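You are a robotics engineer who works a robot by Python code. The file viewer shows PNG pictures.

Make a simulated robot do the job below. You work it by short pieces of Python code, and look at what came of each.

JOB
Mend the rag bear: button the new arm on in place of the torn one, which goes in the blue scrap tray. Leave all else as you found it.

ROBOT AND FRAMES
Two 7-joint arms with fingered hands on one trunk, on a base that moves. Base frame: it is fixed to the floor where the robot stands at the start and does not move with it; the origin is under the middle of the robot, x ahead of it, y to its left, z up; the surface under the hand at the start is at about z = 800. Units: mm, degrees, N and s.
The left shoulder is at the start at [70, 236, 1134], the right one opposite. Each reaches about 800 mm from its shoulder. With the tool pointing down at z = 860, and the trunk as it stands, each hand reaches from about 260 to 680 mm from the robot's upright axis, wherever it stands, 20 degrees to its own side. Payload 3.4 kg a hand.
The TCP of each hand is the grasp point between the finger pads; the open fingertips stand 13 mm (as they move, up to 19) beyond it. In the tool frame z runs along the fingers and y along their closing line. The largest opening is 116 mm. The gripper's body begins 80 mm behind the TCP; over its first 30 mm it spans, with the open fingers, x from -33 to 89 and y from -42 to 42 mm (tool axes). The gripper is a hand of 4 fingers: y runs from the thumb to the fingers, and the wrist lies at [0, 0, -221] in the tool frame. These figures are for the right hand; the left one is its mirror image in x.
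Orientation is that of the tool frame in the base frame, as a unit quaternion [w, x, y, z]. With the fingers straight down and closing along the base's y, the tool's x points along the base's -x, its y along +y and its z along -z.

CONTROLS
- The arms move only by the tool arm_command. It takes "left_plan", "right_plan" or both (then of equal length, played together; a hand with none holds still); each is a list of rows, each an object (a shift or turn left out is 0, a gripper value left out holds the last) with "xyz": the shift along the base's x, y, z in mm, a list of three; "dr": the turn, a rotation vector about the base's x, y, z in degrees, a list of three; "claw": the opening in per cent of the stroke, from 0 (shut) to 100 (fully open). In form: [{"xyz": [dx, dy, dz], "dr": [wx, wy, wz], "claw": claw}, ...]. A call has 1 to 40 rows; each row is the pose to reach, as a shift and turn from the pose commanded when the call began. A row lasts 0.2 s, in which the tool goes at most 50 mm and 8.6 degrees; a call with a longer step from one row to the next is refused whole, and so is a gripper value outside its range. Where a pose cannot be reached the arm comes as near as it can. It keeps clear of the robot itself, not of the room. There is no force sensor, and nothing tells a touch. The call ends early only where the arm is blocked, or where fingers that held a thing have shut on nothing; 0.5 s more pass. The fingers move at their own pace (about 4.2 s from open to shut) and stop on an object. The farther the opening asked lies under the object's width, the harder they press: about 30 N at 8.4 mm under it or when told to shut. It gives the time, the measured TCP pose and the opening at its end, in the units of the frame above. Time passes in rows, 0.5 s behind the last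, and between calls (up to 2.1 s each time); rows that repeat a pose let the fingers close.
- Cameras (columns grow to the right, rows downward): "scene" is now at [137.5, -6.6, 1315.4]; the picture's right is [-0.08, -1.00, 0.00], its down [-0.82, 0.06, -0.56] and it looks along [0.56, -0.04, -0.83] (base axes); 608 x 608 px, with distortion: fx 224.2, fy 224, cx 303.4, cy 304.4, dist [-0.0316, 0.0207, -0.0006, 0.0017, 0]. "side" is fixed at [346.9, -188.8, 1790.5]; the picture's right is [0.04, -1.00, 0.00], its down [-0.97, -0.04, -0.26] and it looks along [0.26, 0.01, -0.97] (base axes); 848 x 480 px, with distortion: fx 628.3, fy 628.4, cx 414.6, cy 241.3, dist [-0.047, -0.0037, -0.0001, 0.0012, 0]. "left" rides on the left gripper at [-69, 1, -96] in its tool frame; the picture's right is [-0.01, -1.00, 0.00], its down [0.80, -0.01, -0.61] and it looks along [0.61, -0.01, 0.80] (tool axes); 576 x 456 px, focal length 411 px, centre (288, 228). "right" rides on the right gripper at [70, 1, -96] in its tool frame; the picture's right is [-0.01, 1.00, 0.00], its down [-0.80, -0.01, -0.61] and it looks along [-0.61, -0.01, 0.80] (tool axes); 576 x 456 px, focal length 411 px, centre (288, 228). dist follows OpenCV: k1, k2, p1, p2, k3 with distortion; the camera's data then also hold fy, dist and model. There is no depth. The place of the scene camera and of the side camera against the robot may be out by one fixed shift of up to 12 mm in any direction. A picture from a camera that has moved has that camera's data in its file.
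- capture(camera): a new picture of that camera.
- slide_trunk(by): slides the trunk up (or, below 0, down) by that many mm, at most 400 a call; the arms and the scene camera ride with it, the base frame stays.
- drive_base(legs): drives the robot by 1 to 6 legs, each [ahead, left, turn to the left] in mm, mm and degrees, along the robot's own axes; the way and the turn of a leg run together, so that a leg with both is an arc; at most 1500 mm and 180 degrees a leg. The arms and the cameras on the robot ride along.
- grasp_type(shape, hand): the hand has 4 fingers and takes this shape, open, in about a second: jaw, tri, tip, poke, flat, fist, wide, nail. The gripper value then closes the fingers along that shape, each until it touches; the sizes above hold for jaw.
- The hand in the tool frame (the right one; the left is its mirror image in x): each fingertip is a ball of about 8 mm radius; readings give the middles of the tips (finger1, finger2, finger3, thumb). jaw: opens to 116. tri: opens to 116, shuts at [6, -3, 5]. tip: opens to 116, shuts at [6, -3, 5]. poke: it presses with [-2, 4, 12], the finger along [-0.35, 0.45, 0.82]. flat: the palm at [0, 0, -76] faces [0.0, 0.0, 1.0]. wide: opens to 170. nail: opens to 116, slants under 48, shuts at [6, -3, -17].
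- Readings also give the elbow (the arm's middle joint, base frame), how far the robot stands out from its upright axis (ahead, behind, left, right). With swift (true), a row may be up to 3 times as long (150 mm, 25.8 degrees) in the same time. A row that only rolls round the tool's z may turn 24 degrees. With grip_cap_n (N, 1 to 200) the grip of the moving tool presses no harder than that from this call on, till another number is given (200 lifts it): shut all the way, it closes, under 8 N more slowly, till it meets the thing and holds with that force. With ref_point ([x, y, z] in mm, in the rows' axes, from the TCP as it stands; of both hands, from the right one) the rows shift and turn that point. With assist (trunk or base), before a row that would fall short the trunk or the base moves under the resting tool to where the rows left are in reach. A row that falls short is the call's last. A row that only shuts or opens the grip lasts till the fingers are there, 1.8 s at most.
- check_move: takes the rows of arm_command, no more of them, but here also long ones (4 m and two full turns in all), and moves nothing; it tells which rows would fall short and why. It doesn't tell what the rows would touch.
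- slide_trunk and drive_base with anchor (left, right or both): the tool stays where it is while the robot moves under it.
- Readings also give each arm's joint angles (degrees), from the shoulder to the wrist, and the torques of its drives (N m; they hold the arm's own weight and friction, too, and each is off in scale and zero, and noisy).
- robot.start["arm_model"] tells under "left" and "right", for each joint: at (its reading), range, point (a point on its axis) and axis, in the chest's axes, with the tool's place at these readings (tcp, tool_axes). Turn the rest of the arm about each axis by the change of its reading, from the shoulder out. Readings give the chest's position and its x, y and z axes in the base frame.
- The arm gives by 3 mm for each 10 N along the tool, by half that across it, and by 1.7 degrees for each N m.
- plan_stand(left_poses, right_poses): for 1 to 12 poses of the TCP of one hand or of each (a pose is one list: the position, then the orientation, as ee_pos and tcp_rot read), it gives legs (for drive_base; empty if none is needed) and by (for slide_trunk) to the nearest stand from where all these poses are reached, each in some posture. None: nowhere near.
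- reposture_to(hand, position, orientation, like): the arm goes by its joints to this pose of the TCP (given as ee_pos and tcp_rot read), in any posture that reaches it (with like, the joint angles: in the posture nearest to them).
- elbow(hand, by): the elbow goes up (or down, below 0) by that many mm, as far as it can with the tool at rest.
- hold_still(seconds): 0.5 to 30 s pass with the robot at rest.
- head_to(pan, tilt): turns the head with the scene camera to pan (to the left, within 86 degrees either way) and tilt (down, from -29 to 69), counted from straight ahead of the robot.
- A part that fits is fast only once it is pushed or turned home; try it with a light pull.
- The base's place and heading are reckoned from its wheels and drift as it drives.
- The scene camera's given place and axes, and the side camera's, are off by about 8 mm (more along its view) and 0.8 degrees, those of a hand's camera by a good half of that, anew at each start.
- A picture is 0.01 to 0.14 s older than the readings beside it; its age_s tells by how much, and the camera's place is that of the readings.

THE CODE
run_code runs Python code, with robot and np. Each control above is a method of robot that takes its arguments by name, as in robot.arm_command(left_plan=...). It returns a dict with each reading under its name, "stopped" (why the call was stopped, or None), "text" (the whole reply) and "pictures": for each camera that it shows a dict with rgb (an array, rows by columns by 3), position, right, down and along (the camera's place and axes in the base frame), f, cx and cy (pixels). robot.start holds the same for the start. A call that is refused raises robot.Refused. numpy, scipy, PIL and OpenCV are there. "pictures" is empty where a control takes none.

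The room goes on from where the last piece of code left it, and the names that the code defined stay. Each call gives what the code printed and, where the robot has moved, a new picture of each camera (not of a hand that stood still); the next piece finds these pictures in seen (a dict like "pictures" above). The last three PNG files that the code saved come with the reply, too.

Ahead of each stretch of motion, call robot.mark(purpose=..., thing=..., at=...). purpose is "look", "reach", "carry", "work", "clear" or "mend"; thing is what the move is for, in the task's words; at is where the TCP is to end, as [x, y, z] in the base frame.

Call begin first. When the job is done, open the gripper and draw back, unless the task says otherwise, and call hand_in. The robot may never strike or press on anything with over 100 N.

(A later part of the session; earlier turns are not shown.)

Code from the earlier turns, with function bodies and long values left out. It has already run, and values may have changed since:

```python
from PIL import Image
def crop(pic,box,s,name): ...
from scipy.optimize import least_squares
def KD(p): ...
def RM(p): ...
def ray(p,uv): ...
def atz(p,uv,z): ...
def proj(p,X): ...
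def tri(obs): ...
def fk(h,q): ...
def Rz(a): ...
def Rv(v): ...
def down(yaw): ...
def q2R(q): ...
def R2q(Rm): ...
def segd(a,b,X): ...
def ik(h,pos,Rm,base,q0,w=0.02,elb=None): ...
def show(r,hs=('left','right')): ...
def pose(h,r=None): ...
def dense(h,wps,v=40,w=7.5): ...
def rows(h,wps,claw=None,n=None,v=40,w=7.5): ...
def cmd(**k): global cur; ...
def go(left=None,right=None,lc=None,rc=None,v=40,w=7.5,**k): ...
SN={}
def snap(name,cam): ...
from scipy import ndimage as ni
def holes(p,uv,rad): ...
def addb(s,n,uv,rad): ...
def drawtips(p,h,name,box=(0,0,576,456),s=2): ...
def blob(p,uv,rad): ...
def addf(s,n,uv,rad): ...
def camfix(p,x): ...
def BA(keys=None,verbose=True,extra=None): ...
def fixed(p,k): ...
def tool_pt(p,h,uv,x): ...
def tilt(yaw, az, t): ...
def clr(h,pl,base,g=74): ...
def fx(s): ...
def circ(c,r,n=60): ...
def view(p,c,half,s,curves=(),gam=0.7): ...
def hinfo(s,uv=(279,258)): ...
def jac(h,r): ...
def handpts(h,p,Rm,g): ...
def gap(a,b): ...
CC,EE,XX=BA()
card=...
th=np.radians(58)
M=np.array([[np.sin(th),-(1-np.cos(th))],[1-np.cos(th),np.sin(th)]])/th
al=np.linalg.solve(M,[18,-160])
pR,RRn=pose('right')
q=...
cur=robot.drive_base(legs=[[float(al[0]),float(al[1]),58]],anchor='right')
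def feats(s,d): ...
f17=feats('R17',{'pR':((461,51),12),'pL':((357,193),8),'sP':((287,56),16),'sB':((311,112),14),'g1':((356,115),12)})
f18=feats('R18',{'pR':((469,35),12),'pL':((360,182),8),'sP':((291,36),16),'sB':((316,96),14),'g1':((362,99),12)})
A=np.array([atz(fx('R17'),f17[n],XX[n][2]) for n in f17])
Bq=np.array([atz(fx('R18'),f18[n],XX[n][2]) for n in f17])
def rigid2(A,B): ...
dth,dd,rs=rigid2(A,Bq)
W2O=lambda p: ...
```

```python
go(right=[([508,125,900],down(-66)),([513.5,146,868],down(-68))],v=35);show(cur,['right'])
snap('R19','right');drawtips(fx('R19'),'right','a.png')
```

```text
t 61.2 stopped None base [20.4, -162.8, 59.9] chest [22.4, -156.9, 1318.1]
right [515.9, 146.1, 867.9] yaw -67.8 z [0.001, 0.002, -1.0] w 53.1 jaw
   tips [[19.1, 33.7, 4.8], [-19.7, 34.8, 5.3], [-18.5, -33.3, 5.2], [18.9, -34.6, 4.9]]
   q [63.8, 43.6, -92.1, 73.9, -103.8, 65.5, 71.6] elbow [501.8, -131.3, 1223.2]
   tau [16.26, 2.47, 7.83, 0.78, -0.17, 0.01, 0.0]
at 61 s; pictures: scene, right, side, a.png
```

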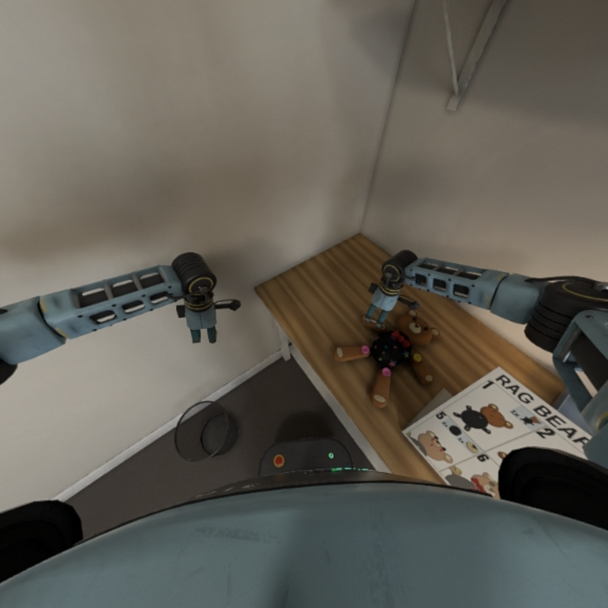

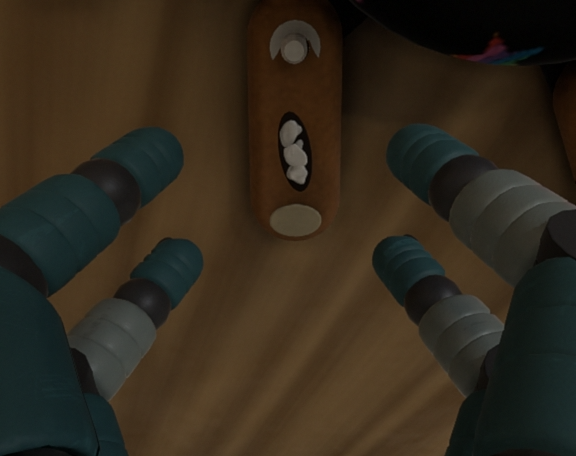

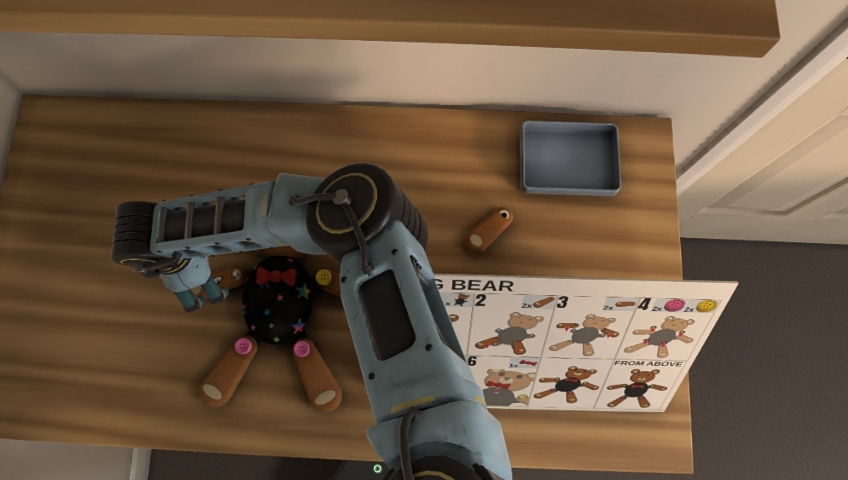

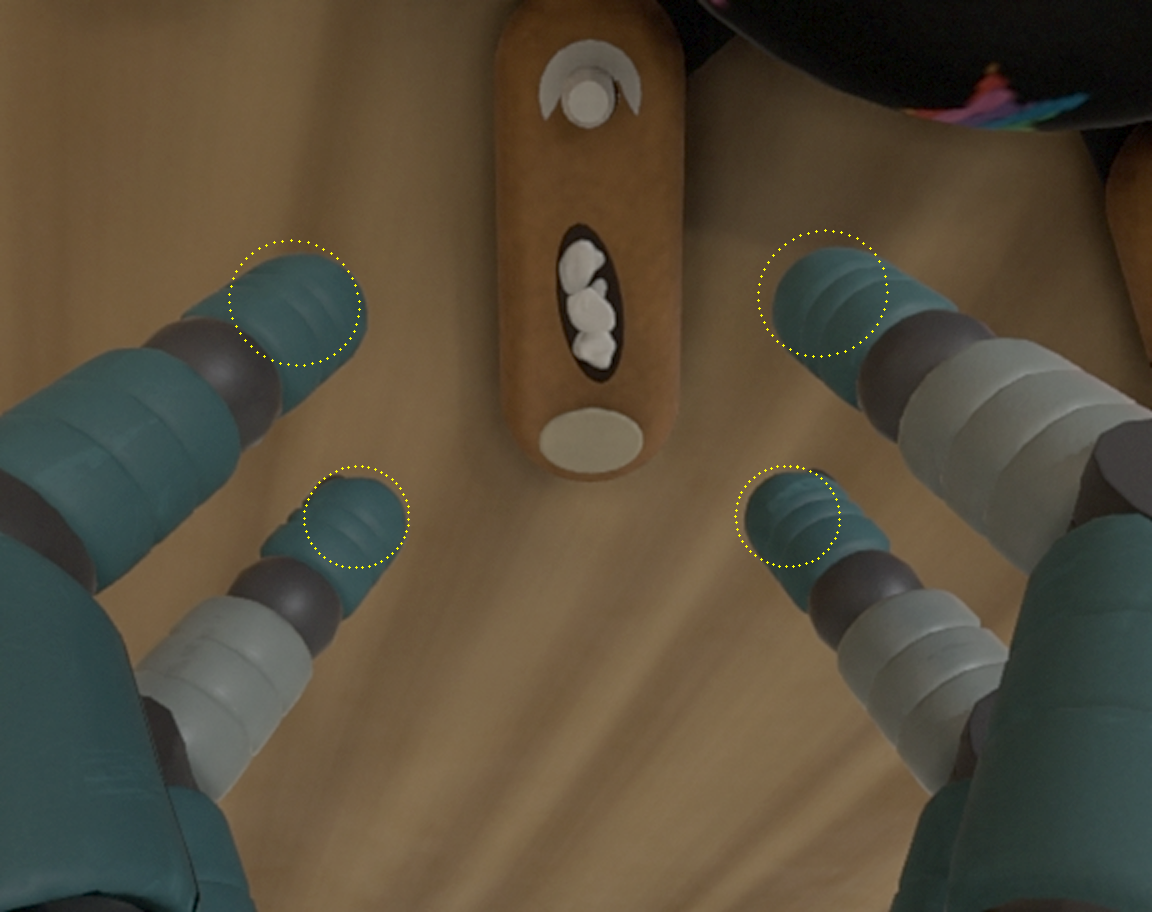

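```python
def intool(s,uv,z):
    p=fx(s);h='right' if s[0]=='R' else 'left';t,Rm=pose(h,p['r']);return Rm.T@(atz(p,uv,z)-t)
ey=intool('R19',(294.5,43),824.5);pw=intool('R19',blob(SN['R19'],(295,219),30)[0],826.5)
m1=intool('R19',(284.5,153),863);m2=intool('R19',(287.3,259),863);print(ey,pw,m1,m2)
bias=(m1[1]+m2[1])/2
ang=np.degrees(np.arctan2(ey[1]-pw[1],ey[0]-pw[0]));print(ang)
pR,RRn=pose('right');dt=np.array([ey[0]-37,(ey[1]+pw[1])/2-bias,0]);print(dt)
tgt=pR+RRn@dt;tgt[2]=820
go(right=[(tgt+[0,0,20],Rz(-ang)@RRn),(tgt,None)],rc=41,v=20);show(cur,['right'])
snap('R20','right')
cmd(right_plan=[{'claw':0}],grip_cap_n=20);show(cur)
snap('R21','right')
Image.fromarray(np.hstack([view(SN[s],(288,190),150,2,gam=.6) for s in('R20','R21')])).save('a.png')
```

```text
[35.7   4.44 43.35] [-30.94   4.4   41.43] [17.85  1.09  4.88] [-19.31   1.21   4.92]
0.03529899779341172
[-1.3   3.27  0.  ]
t 62.4 stopped None base [20.4, -162.8, 59.9] chest [22.3, -156.8, 1318.1]
right [510.4, 145.2, 820.9] yaw -67.8 z [0.003, 0.001, -1.0] w 48.3 jaw
   tips [[19.8, 31.1, 4.5], [-19.0, 32.0, 4.2], [-18.2, -31.8, 3.8], [18.8, -32.3, 4.0]]
   q [59.2, 38.2, -92.7, 64.9, -104.4, 60.3, 69.1] elbow [484.9, -117.2, 1199.8]
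   tau [16.31, 3.86, 6.72, 1.05, -0.18, 0.0, 0.0]
t 63.7 stopped None base [20.4, -162.8, 59.9] chest [22.4, -156.9, 1318.1]
left [32.3, 340.3, 959.7] yaw 162.2 z [-0.247, 0.075, -0.966] w 12.5 tri
   tips [[-18.9, 14.6, 2.5], [18.7, 3.9, 4.1], [18.6, -4.7, 3.7], [-18.2, -16.2, 3.6]]
   q [68.9, 46.9, -89.6, 101.9, -112.6, 92.6, -110.5] elbow [-214.3, 277.9, 1245.5]
   tau [10.48, 1.47, 4.93, 1.25, -0.08, 0.33, -0.03]
right [509.7, 145.5, 819.9] yaw -67.8 z [0.001, 0.002, -1.0] w 30.8 jaw
   tips [[19.3, 20.4, 4.7], [-19.2, 21.1, 4.3], [-18.8, -22.9, 4.0], [19.1, -22.3, 4.1]]
   q [59.1, 38.1, -92.7, 64.8, -104.4, 60.1, 69.1] elbow [485.1, -117.0, 1198.5]
   tau [16.88, 3.61, 6.94, 1.16, -0.07, 0.02, -0.01]
at 64 s; pictures: scene, right, side, a.png
```

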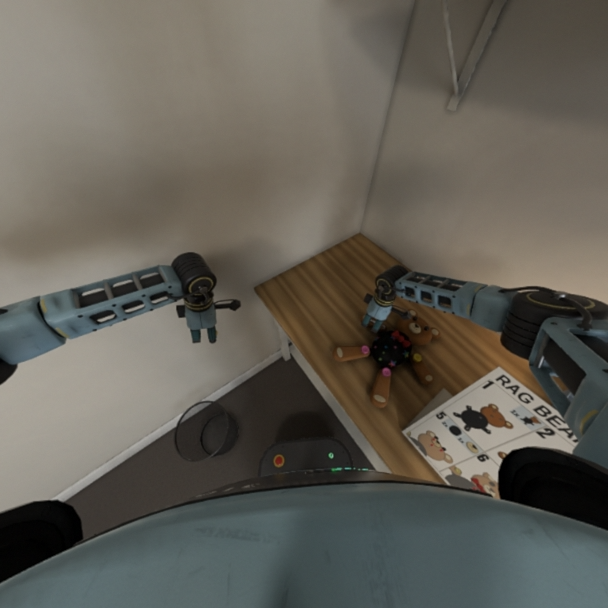

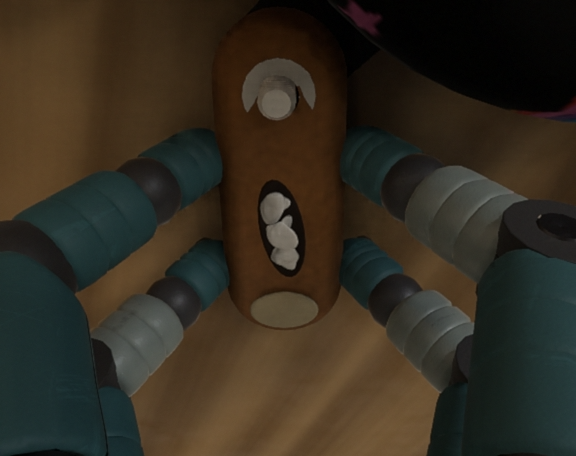

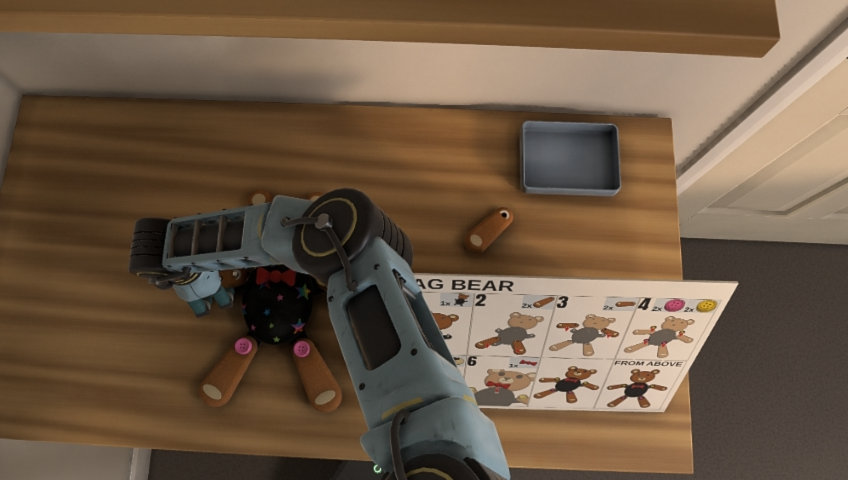

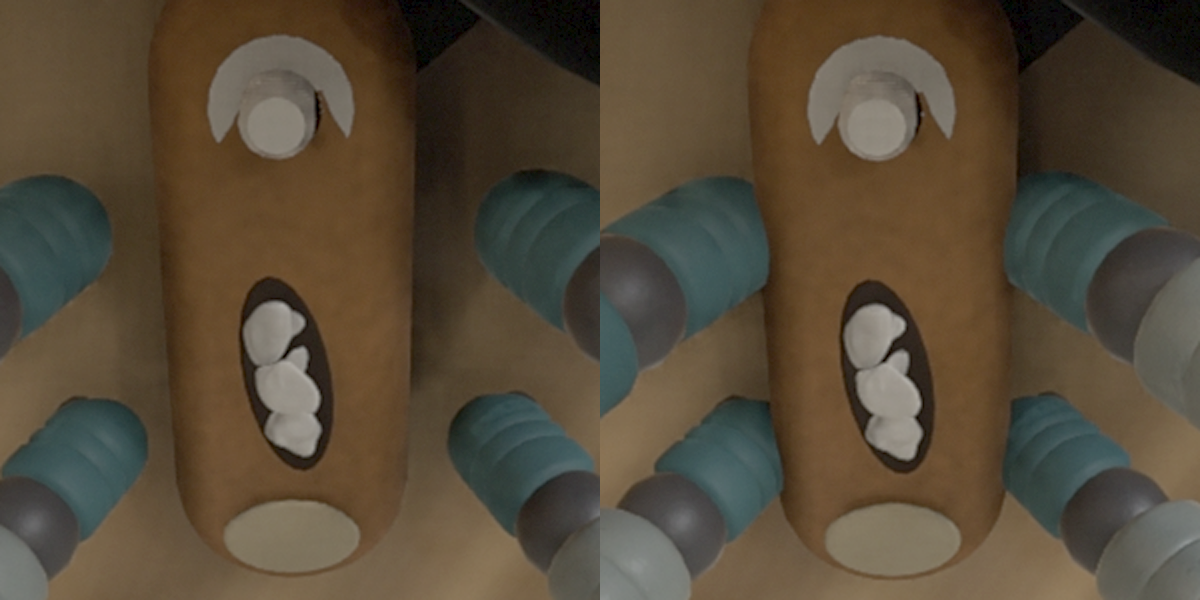

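```python
pR,RRn=pose('right')
robot.mark(purpose='work',thing='torn arm (lift it off the peg)',at=(pR+[0,0,45]).tolist())
cmd(right_plan=[{'xyz':[0,0,z]} for z in (3,8,14)]);show(cur,['right'])
snap('R22','right')
Image.fromarray(np.hstack([view(SN[s],(310,100),100,3,gam=.6) for s in('R21','R22')])).save('a.png')
```

```text
t 64.8 stopped None base [20.4, -162.8, 59.9] chest [22.2, -157.0, 1318.1]
right [510.1, 145.4, 833.1] yaw -67.8 z [0.002, 0.003, -1.0] w 30.8 jaw
   tips [[19.3, 20.4, 4.7], [-19.2, 21.1, 4.3], [-18.8, -22.9, 4.0], [19.1, -22.3, 4.1]]
   q [60.4, 39.8, -92.4, 67.9, -104.6, 61.7, 70.3] elbow [491.8, -123.3, 1204.2]
   tau [17.84, 3.05, 7.68, 0.68, 0.01, 0.1, -0.05]
at 65 s; pictures: scene, right, side, a.png
```

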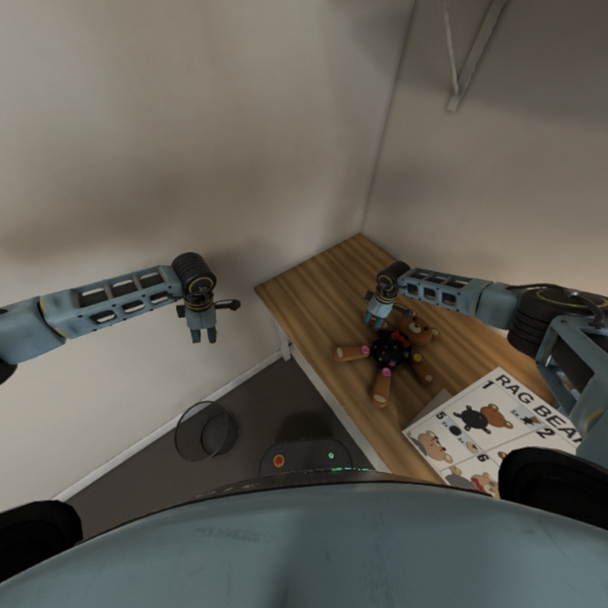

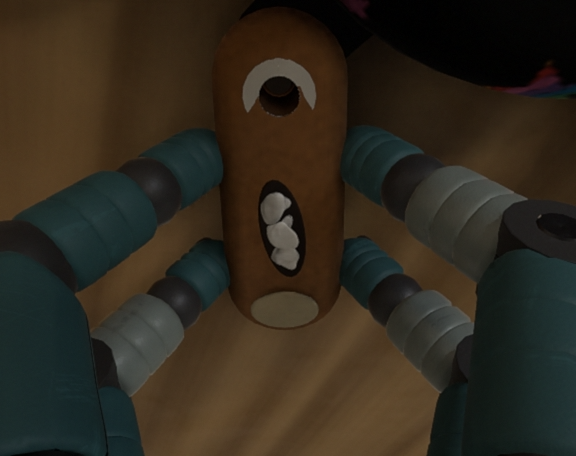

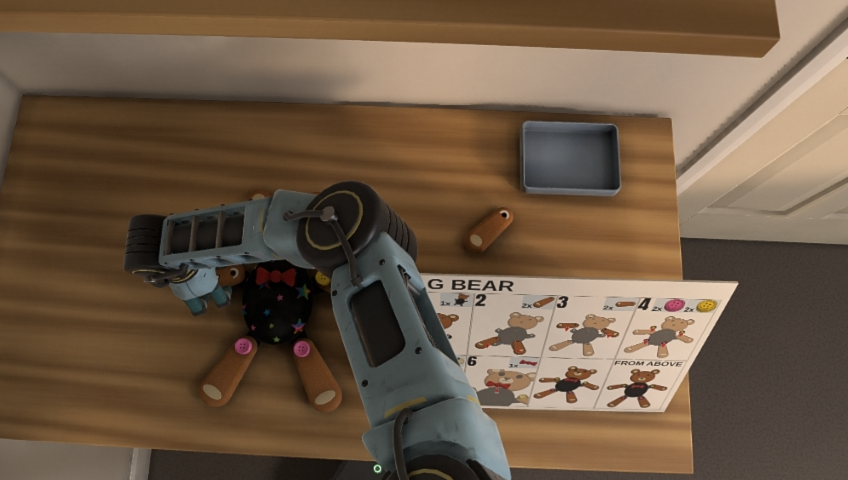

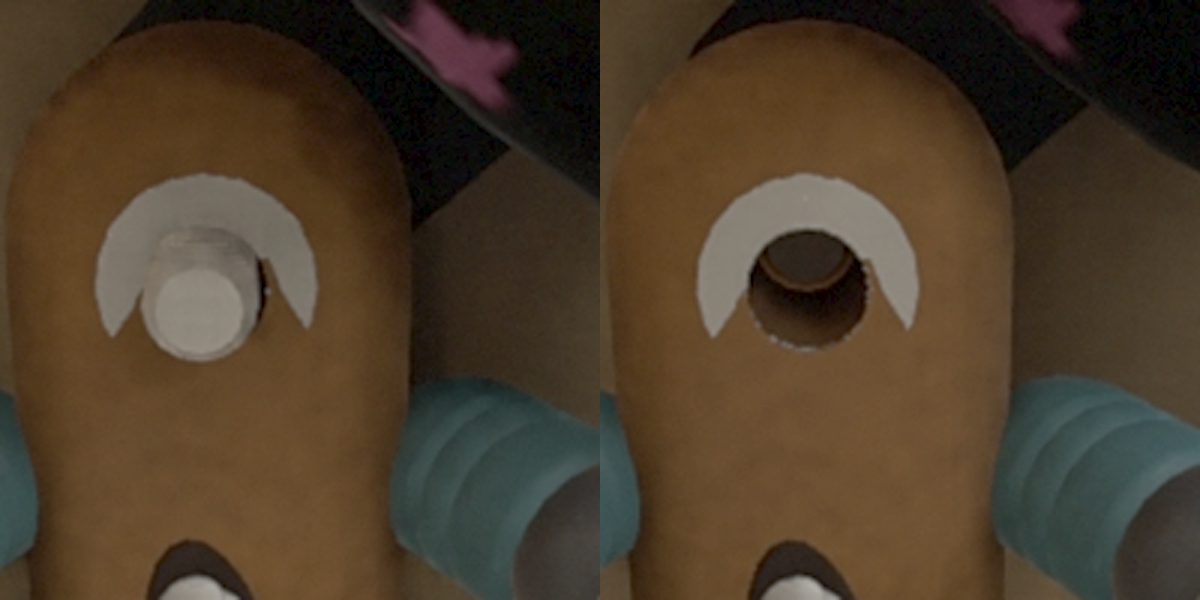

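```python
cmd(right_plan=[{'xyz':[0,0,z]} for z in (6,13,19)]);snap('R23','right');show(cur,['right'])
BASE=(20.4,-160,59.9,184)
card0=card.copy();card=np.array([W2O(p) for p in card0])
RT=tilt(-88,175,12)
wp=[([520,140,895],None),([630,-10,925],tilt(-75,175,3)),([690,-220,925],tilt(-83,175,8)),([750,-408,880],RT)]
pl=rows('right',wp);c=clr('right',pl,BASE,g=55);print(c)
ck=robot.check_move(right_plan=pl);print(ck['text'])
if c[1].min()>100 and c[2].min()>50 and ck['every row is in reach']:
    robot.mark(purpose='carry',thing='torn arm to the blue scrap tray',at=[754,-410,826])
    cmd(right_plan=pl);show(cur);snap('R24','right')
Image.fromarray(view(SN['R23'],(340,120),150,3,gam=.5)).save('a.png')
```

```text
t 65.9 stopped None base [20.4, -162.8, 59.9] chest [22.4, -156.9, 1318.1]
right [510.1, 144.7, 853.2] yaw -67.8 z [0.001, 0.002, -1.0] w 30.8 jaw
   tips [[19.3, 20.4, 4.7], [-19.2, 21.1, 4.3], [-18.8, -22.9, 4.0], [19.1, -22.3, 4.1]]
   q [62.1, 42.0, -92.0, 72.0, -104.7, 64.0, 71.8] elbow [494.0, -131.1, 1214.6]
   tau [17.2, 2.28, 7.72, 0.78, -0.04, 0.11, -0.04]
[[  0.   0.   0.   0.   0.   0.   0.   0.   0.   0.   0.   0.   0.   0.   0.   0.   0.   0.]
 [142. 152. 155. 156. 158. 159. 159. 159. 162. 165. 168. 172. 175. 175. 174. 171. 167. 165.]
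 [215. 206. 192. 176. 163. 153. 144. 140. 135. 123. 123. 129. 135. 148. 168. 182. 178. 178.]]
every row is in reach
right fingertips at the last pose, as now bent (base frame): [[731.0, -426.0, 872.0], [729.0, -388.0, 871.0], [772.0, -387.0, 880.0], [772.0, -425.0, 881.0]]
at 66 s; pictures: scene, right, side, a.png
```

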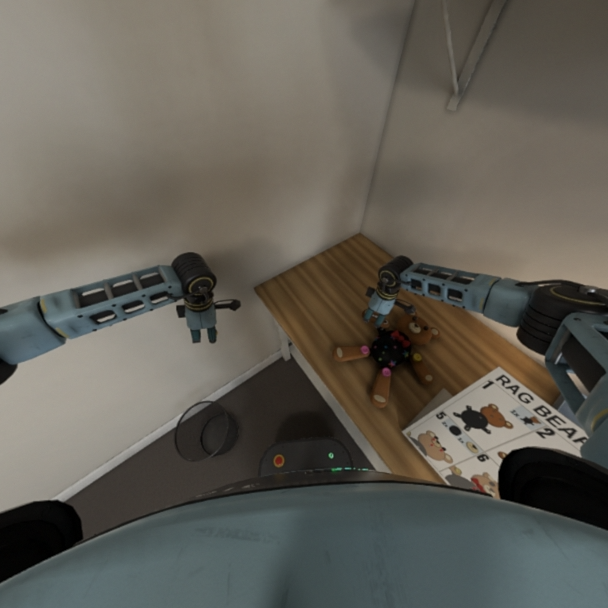

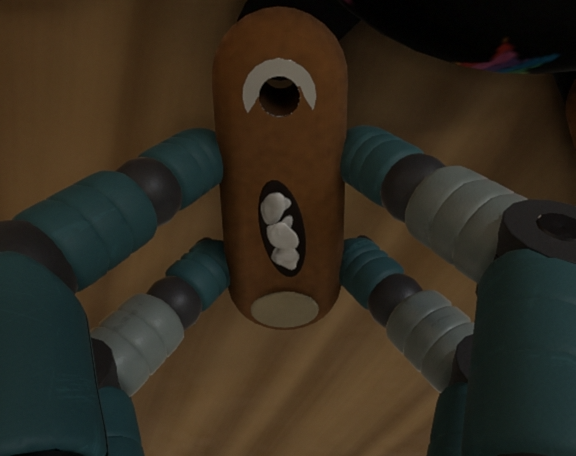

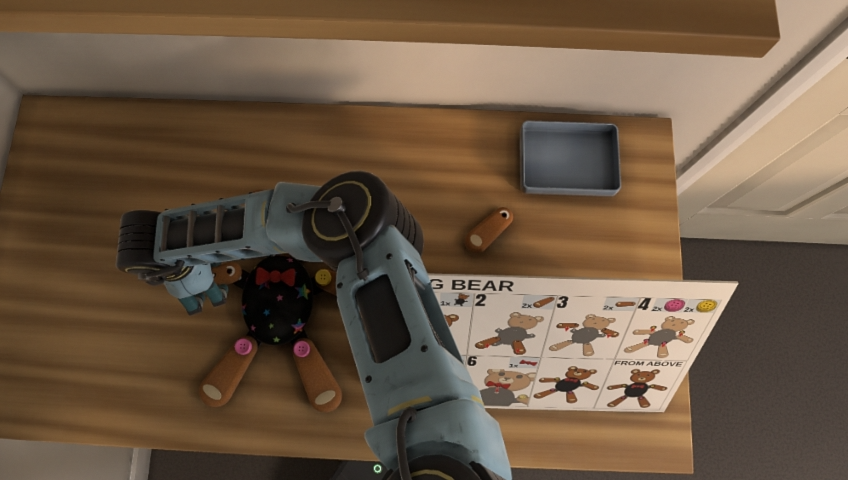

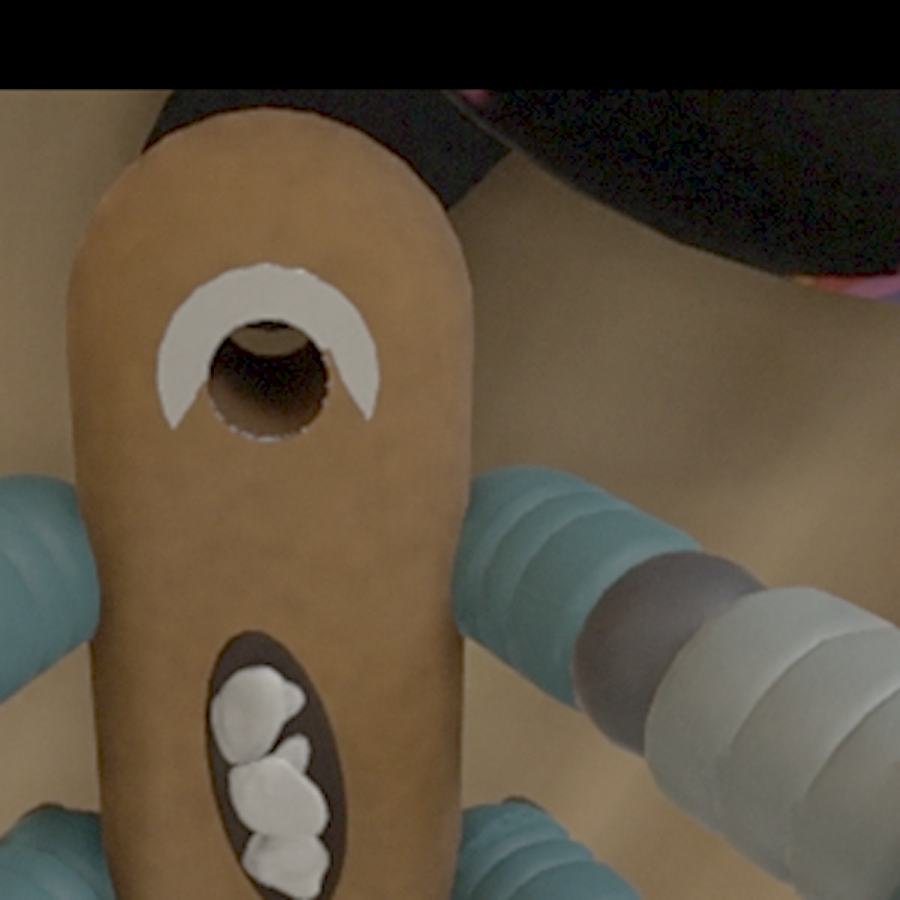

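```python
robot.mark(purpose='carry',thing='torn arm to the blue scrap tray',at=[754,-410,826])
cmd(right_plan=pl);show(cur);snap('R24','right');snap('L19','left');print(hinfo('L19',(282,168)))
Image.fromarray(view(SN['R24'],(288,228),288,2,gam=.6)).save('a.png')
```

```text
t 70.2 stopped None base [20.4, -162.8, 59.9] chest [21.7, -159.5, 1319.3]
left [31.5, 339.3, 960.5] yaw 162.2 z [-0.249, 0.075, -0.966] w 12.8 tri
   tips [[-18.9, 14.6, 2.5], [18.7, 3.9, 4.1], [18.6, -4.7, 3.7], [-19.3, -15.9, 4.2]]
   q [68.9, 46.8, -89.6, 101.5, -112.6, 92.5, -110.8] elbow [-205.5, 275.5, 1242.6]
   tau [10.3, 0.86, 4.84, 0.87, 0.0, 0.38, -0.05]
right [750.0, -407.3, 879.4] yaw -88.1 z [0.203, -0.022, -0.979] w 30.8 jaw
   tips [[19.3, 20.4, 4.7], [-19.2, 21.1, 4.3], [-18.8, -22.9, 4.0], [19.1, -22.3, 4.1]]
   q [66.6, 97.8, -130.8, 59.3, -42.4, 30.1, -3.7] elbow [483.9, -374.0, 1309.4]
   tau [0.82, 7.93, 3.28, -2.27, -0.06, -0.07, -0.04]
(array([281.22, 166.3 ]), np.float64(12.729277562383308))
at 70 s; pictures: scene, right, side, a.png
```

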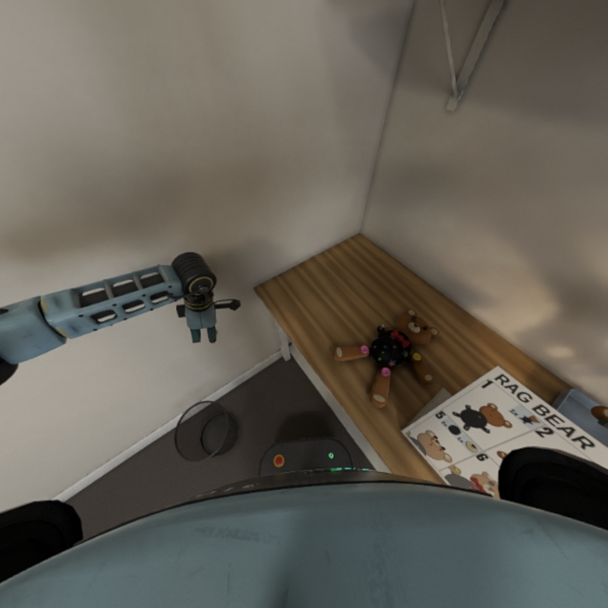

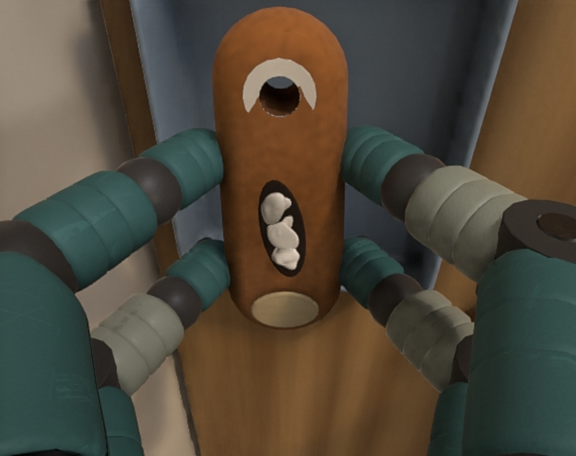

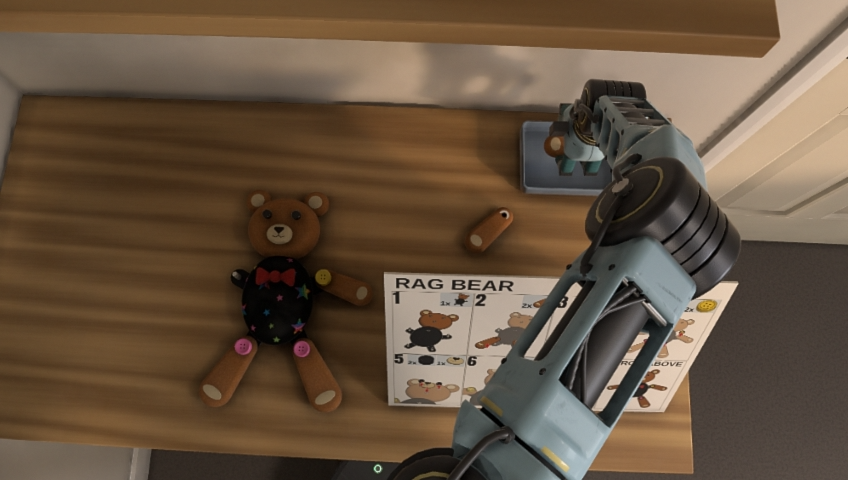

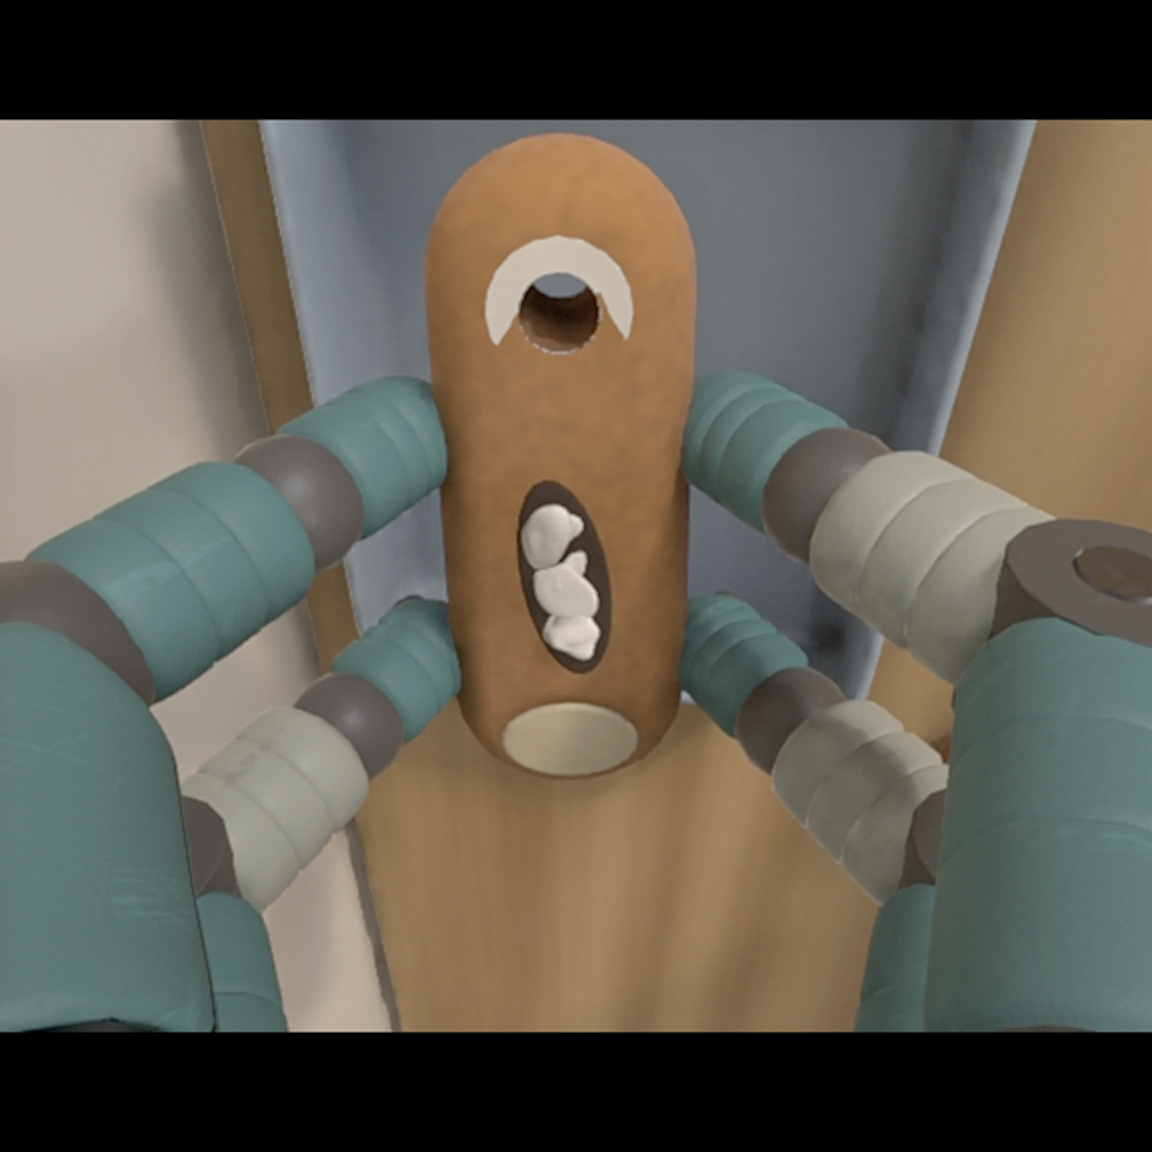

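```python
p=fx('R24')
for z in (822,830,838):
    print(z,[atz(p,uv,z)[:2].round(0).tolist() for uv in [(130,0),(179,255),(518,0),(434,287),(345,291)]])
print('wall',[atz(p,uv,800).round(0) for uv in [(100,0),(160,270),(200,455)]])
pR,RRn=pose('right')
for t in (12,8,5):
    print(t,robot.check_move(right_plan=rows('right',[([756,-408,822],tilt(-88,178,t))],v=25))['text'])
```

```text
822 [[819.0, -449.0], [817.0, -335.0], [694.0, -456.0], [691.0, -339.0], [731.0, -328.0]]
830 [[814.0, -451.0], [812.0, -342.0], [696.0, -456.0], [694.0, -346.0], [731.0, -336.0]]
838 [[809.0, -452.0], [808.0, -349.0], [698.0, -457.0], [696.0, -353.0], [731.0, -343.0]]
wall [array([ 845., -446.,  800.]), array([ 844., -300.,  800.]), array([843., -64., 800.])]
12 every row is in reach
right fingertips at the last pose, as now bent (base frame): [[737.0, -427.0, 815.0], [735.0, -389.0, 814.0], [778.0, -387.0, 823.0], [778.0, -425.0, 823.0]]
8 every row is in reach
right fingertips at the last pose, as now bent (base frame): [[737.0, -427.0, 816.0], [735.0, -389.0, 815.0], [778.0, -387.0, 822.0], [778.0, -425.0, 822.0]]
5 every row is in reach
right fingertips at the last pose, as now bent (base frame): [[736.0, -427.0, 817.0], [734.0, -389.0, 817.0], [778.0, -387.0, 821.0], [778.0, -425.0, 821.0]]
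at 70 s; pictures: scene, side
```

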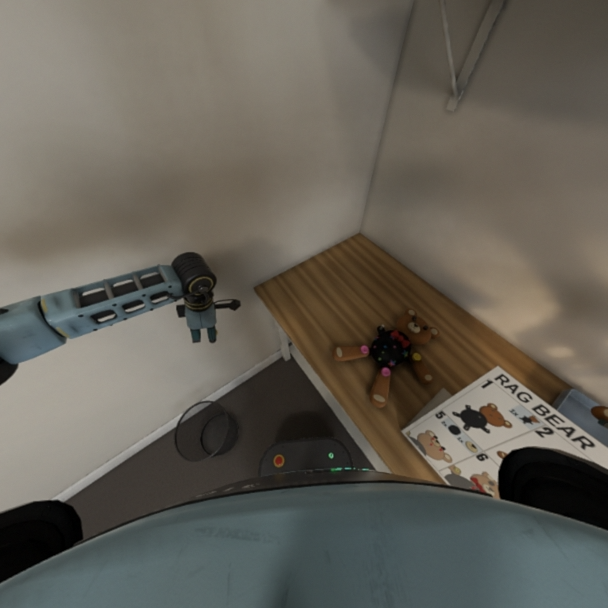

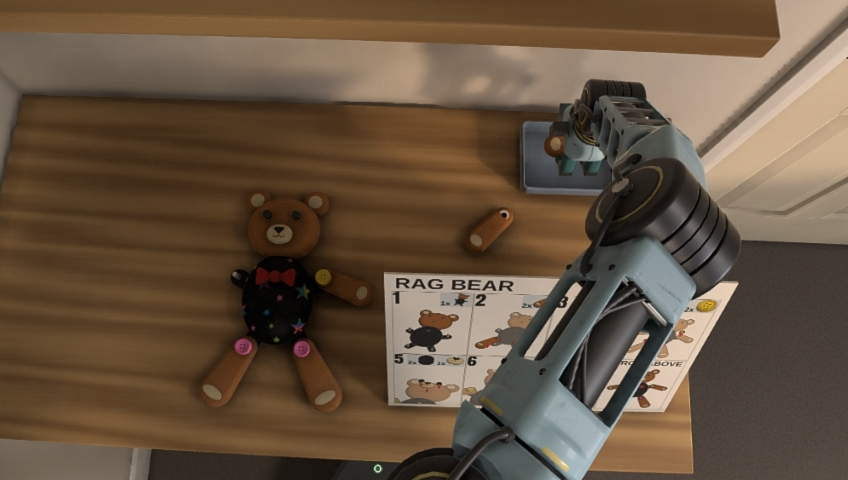

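```python
RT=tilt(-89,178,6)
go(right=[([754,-408,845],RT),([755,-408,821.5],RT)],v=22);show(cur,['right'])
robot.mark(purpose='clear',thing='torn arm',at=[750,-405,875])
cmd(right_plan=[{'claw':39}]);snap('R25','right')
wp=[([752,-407,868],RT),([700,-355,885],tilt(-68,178,3)),([622.4,-283,866],down(-44))]
pl=rows('right',wp,v=35)
for d in pl[3:]:d['claw']=46
c=clr('right',pl,BASE,g=65);print(c);ck=robot.check_move(right_plan=pl);print(ck['text'])
if c[1].min()>100 and c[2].min()>40 and 'every row is in reach' in ck['text']:
    robot.mark(purpose='reach',thing='new arm',at=[622,-283,816])
    cmd(right_plan=pl);show(cur,['right']);snap('R26','right')
Image.fromarray(SN['R25']['rgb']).save('a.png')
```

```text
t 71.5 stopped None base [20.4, -162.8, 59.9] chest [20.7, -159.3, 1319.4]
right [756.0, -407.3, 823.7] yaw -89.0 z [0.11, 0.004, -0.994] w 30.8 jaw
   tips [[19.3, 20.4, 4.7], [-19.2, 21.1, 4.3], [-18.8, -22.9, 4.0], [19.1, -22.3, 4.1]]
   q [30.2, 70.0, -133.4, 21.7, 18.0, 46.0, -28.5] elbow [496.0, -306.1, 1209.4]
   tau [2.19, 14.7, -0.31, -2.28, -0.12, 0.16, -0.03]
[[  0.   0.   0.   0.   0.   0.   0.   0.   0.]
 [148. 169. 173. 171. 166. 157. 144. 128. 118.]
 [164. 167. 163. 154. 146. 141. 125. 102.  90.]]
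every row is in reach
right fingertips at the last pose, as now bent (base frame): [[614.0, -319.0, 862.0], [588.0, -291.0, 863.0], [630.0, -248.0, 862.0], [658.0, -274.0, 861.0]]
t 76.4 stopped None base [20.4, -162.8, 59.9] chest [22.2, -158.3, 1320.1]
right [620.4, -284.3, 865.2] yaw -44.3 z [-0.008, -0.003, -1.0] w 52.3 jaw
   tips [[19.4, 34.0, 5.2], [-19.4, 35.4, 4.6], [-18.6, -33.9, 5.6], [19.1, -33.5, 4.8]]
   q [44.6, 103.7, -103.0, 94.8, -79.2, 32.8, -1.9] elbow [481.8, -380.4, 1341.5]
   tau [2.87, 12.35, 4.91, -0.68, -0.03, 0.11, -0.05]
at 76 s; pictures: scene, right, side, a.png
```

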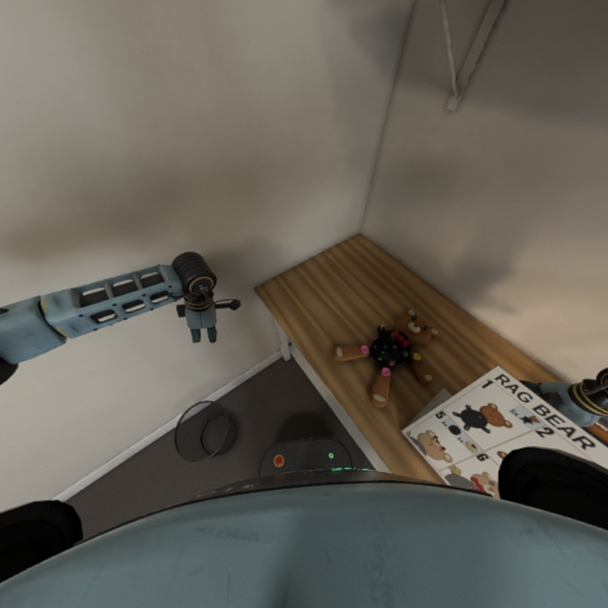

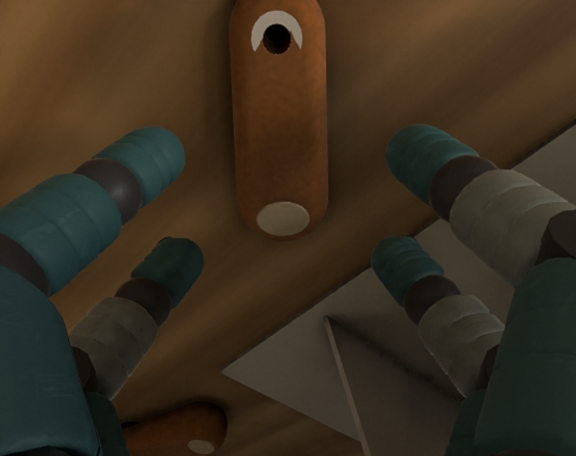

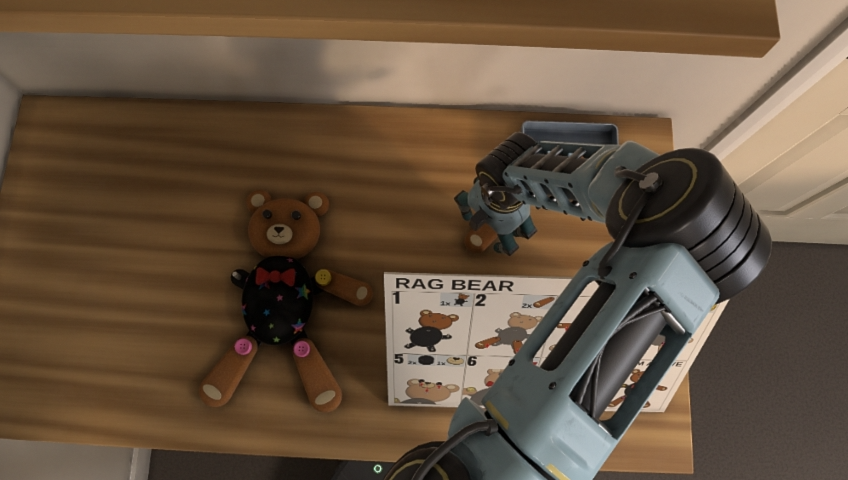

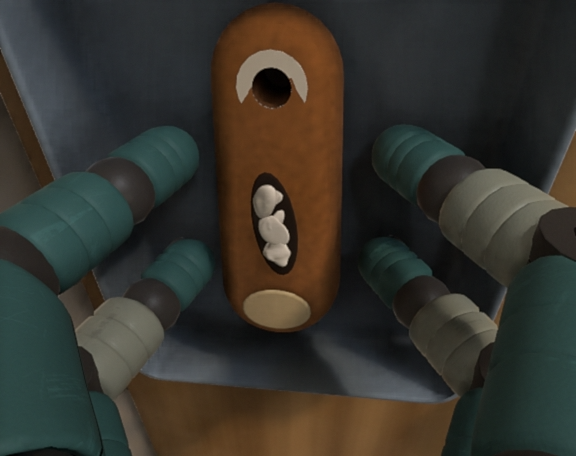

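```python
def toolcam(s):
    p=camfix(SN[s],CC[s[0]]);h='right' if s[0]=='R' else 'left';t,Rm=pose(h,p['r']);q=dict(p)
    q['position']=Rm.T@(p['position']-t);q['right'],q['down'],q['along']=RM(p)@Rm;return q
for s in('R19','R20','R21','R22','R23','R26','L15','L16'):print(s,toolcam(s)['position'],toolcam(s)['along'].round(4).tolist())
TC={}
for k,ss in(('R',('R17','R18','R19','R20','R21','R22','R23','R24','R26')),('L',('L1','L2','L3','L4','L11','L12','L13','L14','L15','L16'))):
    TC[k]={a:np.mean([toolcam(s)[a] for s in ss],0) for a in('position','right','down','along')}
def tc(s): return dict(SN[s],**TC[s[0]])
def edgepts(p,c,r,angs,sign=-1,ch=2,span=1.3,ry=None):
    g=ni.gaussian_filter(p['rgb'][:,:,ch].astype(float),0.7);o=[];ds=np.linspace(-span,span,53)
    for a in np.radians(angs):
        X=np.array([c+[(r+d)*np.cos(a),((ry or r)+d)*np.sin(a),0] for d in ds]);uv=proj(p,X)
        v=ni.map_coordinates(g,[uv[:,1],uv[:,0]],order=3);d=sign*np.gradient(v);w=np.clip(d-0.5*d.max(),0,None)
        if w.sum()>0:o.append((uv*w[:,None]).sum(0)/w.sum())
    return np.array(o)
def fitc(p,uv,z,r,angs,sign=-1,ch=2,span=1.3):
    c=atz(p,uv,z)
    for it in range(3):
        E=edgepts(p,c,r,angs,sign,ch,span);X=np.array([atz(p,e,z) for e in E])[:,:2]
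        s=least_squares(lambda x:np.linalg.norm(X-x[:2],axis=1)-x[2],[c[0],c[1],r],loss='soft_l1',f_scale=.1);c=np.array([*s.x[:2],z]);r=s.x[2]
    return c,r,np.abs(s.fun).mean()
def pad(p,uv,z):
    c=atz(p,uv,z);a,b=9,10.5
    for it in range(3):
        X=np.array([atz(p,e,z) for e in edgepts(p,c,a,np.arange(0,360,10),ry=b,span=2.5)])[:,:2]
        s=least_squares(lambda x:np.hypot((X[:,0]-x[0])/x[2],(X[:,1]-x[1])/x[3])-1,[c[0],c[1],a,b],loss='soft_l1',f_scale=.02);c=np.array([*s.x[:2],z]);a,b=s.x[2:]
    return c,a,b
AN=np.arange(-105,106,5)
for s,uv,pv,z in[('R19',(294.5,43),(295,219),43.5),('R20',(279,95),(284,308),-4.5),('R21',(279,95),(284,309),-4.5),('R23',(279,95),(284,309),-4.5),('R26',(276.5,37),(283,218),43.5)]:
    print(s,fitc(tc(s),uv,z,8.4,AN),pad(tc(s),pv,z-2))
```

```text
R19 [ 67.75   2.41 -92.41] [-0.6088, -0.0064, 0.7933]
R20 [ 69.07  -0.01 -90.6 ] [-0.6095, -0.0038, 0.7928]
R21 [ 69.04   1.11 -90.81] [-0.6085, -0.0047, 0.7935]
R22 [ 67.44   0.67 -91.59] [-0.6072, -0.0032, 0.7945]
R23 [ 65.83   1.84 -91.81] [-0.6075, -0.0066, 0.7943]
R26 [ 69.31  -0.16 -91.27] [-0.6067, -0.0055, 0.7949]
L15 [-69.11  -1.38 -95.66] [0.6127, -0.0121, 0.7902]
L16 [-69.45  -1.87 -93.78] [0.613, -0.01, 0.79]
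R19 (array([35.09,  2.9 , 43.5 ]), np.float64(7.862676127392057), np.float64(0.024109502015389975)) (array([-29.95,   2.82,  41.5 ]), np.float64(8.030864633210335), np.float64(10.411272644869863))
R20 (array([37.29, -1.51, -4.5 ]), np.float64(7.77191834643683), np.float64(0.028964926631659574)) (array([-27.98,  -1.67,  -6.5 ]), np.float64(8.100954774920101), np.float64(10.353263177596453))
R21 (array([37.11, -1.45, -4.5 ]), np.float64(7.857113784681093), np.float64(0.03132015052606109)) (array([-28.76,  -1.58,  -6.5 ]), np.float64(8.152281227122257), np.float64(10.423681220169533))
R23 (array([37.05, -1.32, -4.5 ]), np.float64(7.8603800843940075), np.float64(0.031368558275134434)) (array([-28.65,  -1.44,  -6.5 ]), np.float64(8.120359543892375), np.float64(10.466448727815074))
R26 (array([37.74, -2.69, 43.5 ]), np.float64(7.832321730500579), np.float64(0.02447837176165771)) (array([-29.08,  -2.21,  41.5 ]), np.float64(8.516020756944151), np.float64(10.58396073511413))
at 76 s; pictures: none, as the robot has not moved
```

```python
for s in('R19','R20','R21','R22','R23'):print(s,SN[s]['position'],SN[s]['r']['right_ee_pos'])
pR,RRn=pose('right');eyW=pR+RRn@np.array([37.7,-2.69,43.8])
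Rg=Rz(0.47)@RRn@Rv([0,-2.3,0]);print(Rg[:,0])
tgt=eyW-Rg@np.array([37.1,-0.7,-4.5]);print(tgt)
go(right=[(tgt+[0,0,20],Rg),(tgt,None)],rc=41,v=20);show(cur,['right'])
snap('R27','right');print(fitc(tc('R27'),(281,95),-4.5,8.0,AN),pad(tc('R27'),(286,309),-6.5))
cmd(right_plan=[{'claw':0}],grip_cap_n=20);show(cur,['right'])
snap('R28','right');print(fitc(tc('R28'),(281,95),-4.5,8.0,AN),pad(tc('R28'),(286,309),-6.5))
```

```text
R19 [539.5  82.  964.5] [515.9, 146.1, 867.9]
R20 [536.6  80.9 915.8] [510.4, 145.2, 820.9]
R21 [535.   80.7 914.9] [509.7, 145.5, 819.9]
R22 [535.1  82.1 928.8] [510.1, 145.4, 833.1]
R23 [533.5  82.6 949.2] [510.1, 144.7, 853.2]
[ 0.72 -0.69 -0.04]
[ 621.54 -283.57  818.38]
t 77.8 stopped None base [20.4, -162.8, 59.9] chest [22.1, -158.3, 1320.1]
right [621.0, -281.0, 819.9] yaw -44.0 z [-0.035, 0.025, -0.999] w 47.7 jaw
   tips [[19.5, 32.2, 4.2], [-18.9, 30.7, 5.6], [-19.8, -31.2, 5.4], [19.4, -32.7, 3.8]]
   q [43.9, 94.4, -108.3, 84.3, -66.6, 27.8, -12.5] elbow [495.8, -359.5, 1309.4]
   tau [2.53, 12.76, 4.19, -0.59, -0.16, -0.01, 0.01]
(array([36.07,  0.59, -4.5 ]), np.float64(8.002328060134662), np.float64(0.4970996340258243)) (array([-25.47,   0.97,  -6.5 ]), np.float64(8.119704110816299), np.float64(10.184621654005717))
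t 79.1 stopped None base [20.4, -162.8, 59.9] chest [22.2, -158.3, 1320.1]
right [621.1, -281.1, 819.9] yaw -44.0 z [-0.035, 0.025, -0.999] w 29.2 jaw
   tips [[18.1, 22.6, 3.3], [-17.9, 22.4, 4.0], [-18.8, -21.6, 3.8], [19.6, -22.1, 3.5]]
   q [43.9, 94.4, -108.3, 84.4, -66.7, 27.8, -12.4] elbow [495.8, -359.5, 1309.4]
   tau [3.11, 12.66, 4.2, -0.66, -0.1, 0.05, -0.01]
(array([39.09,  0.33, -4.5 ]), np.float64(7.725868713944531), np.float64(0.02943526515133257)) (array([-26.11,  -0.97,  -6.5 ]), np.float64(8.147644785063555), np.float64(10.258183099911248))
at 79 s; pictures: scene, right, side
```

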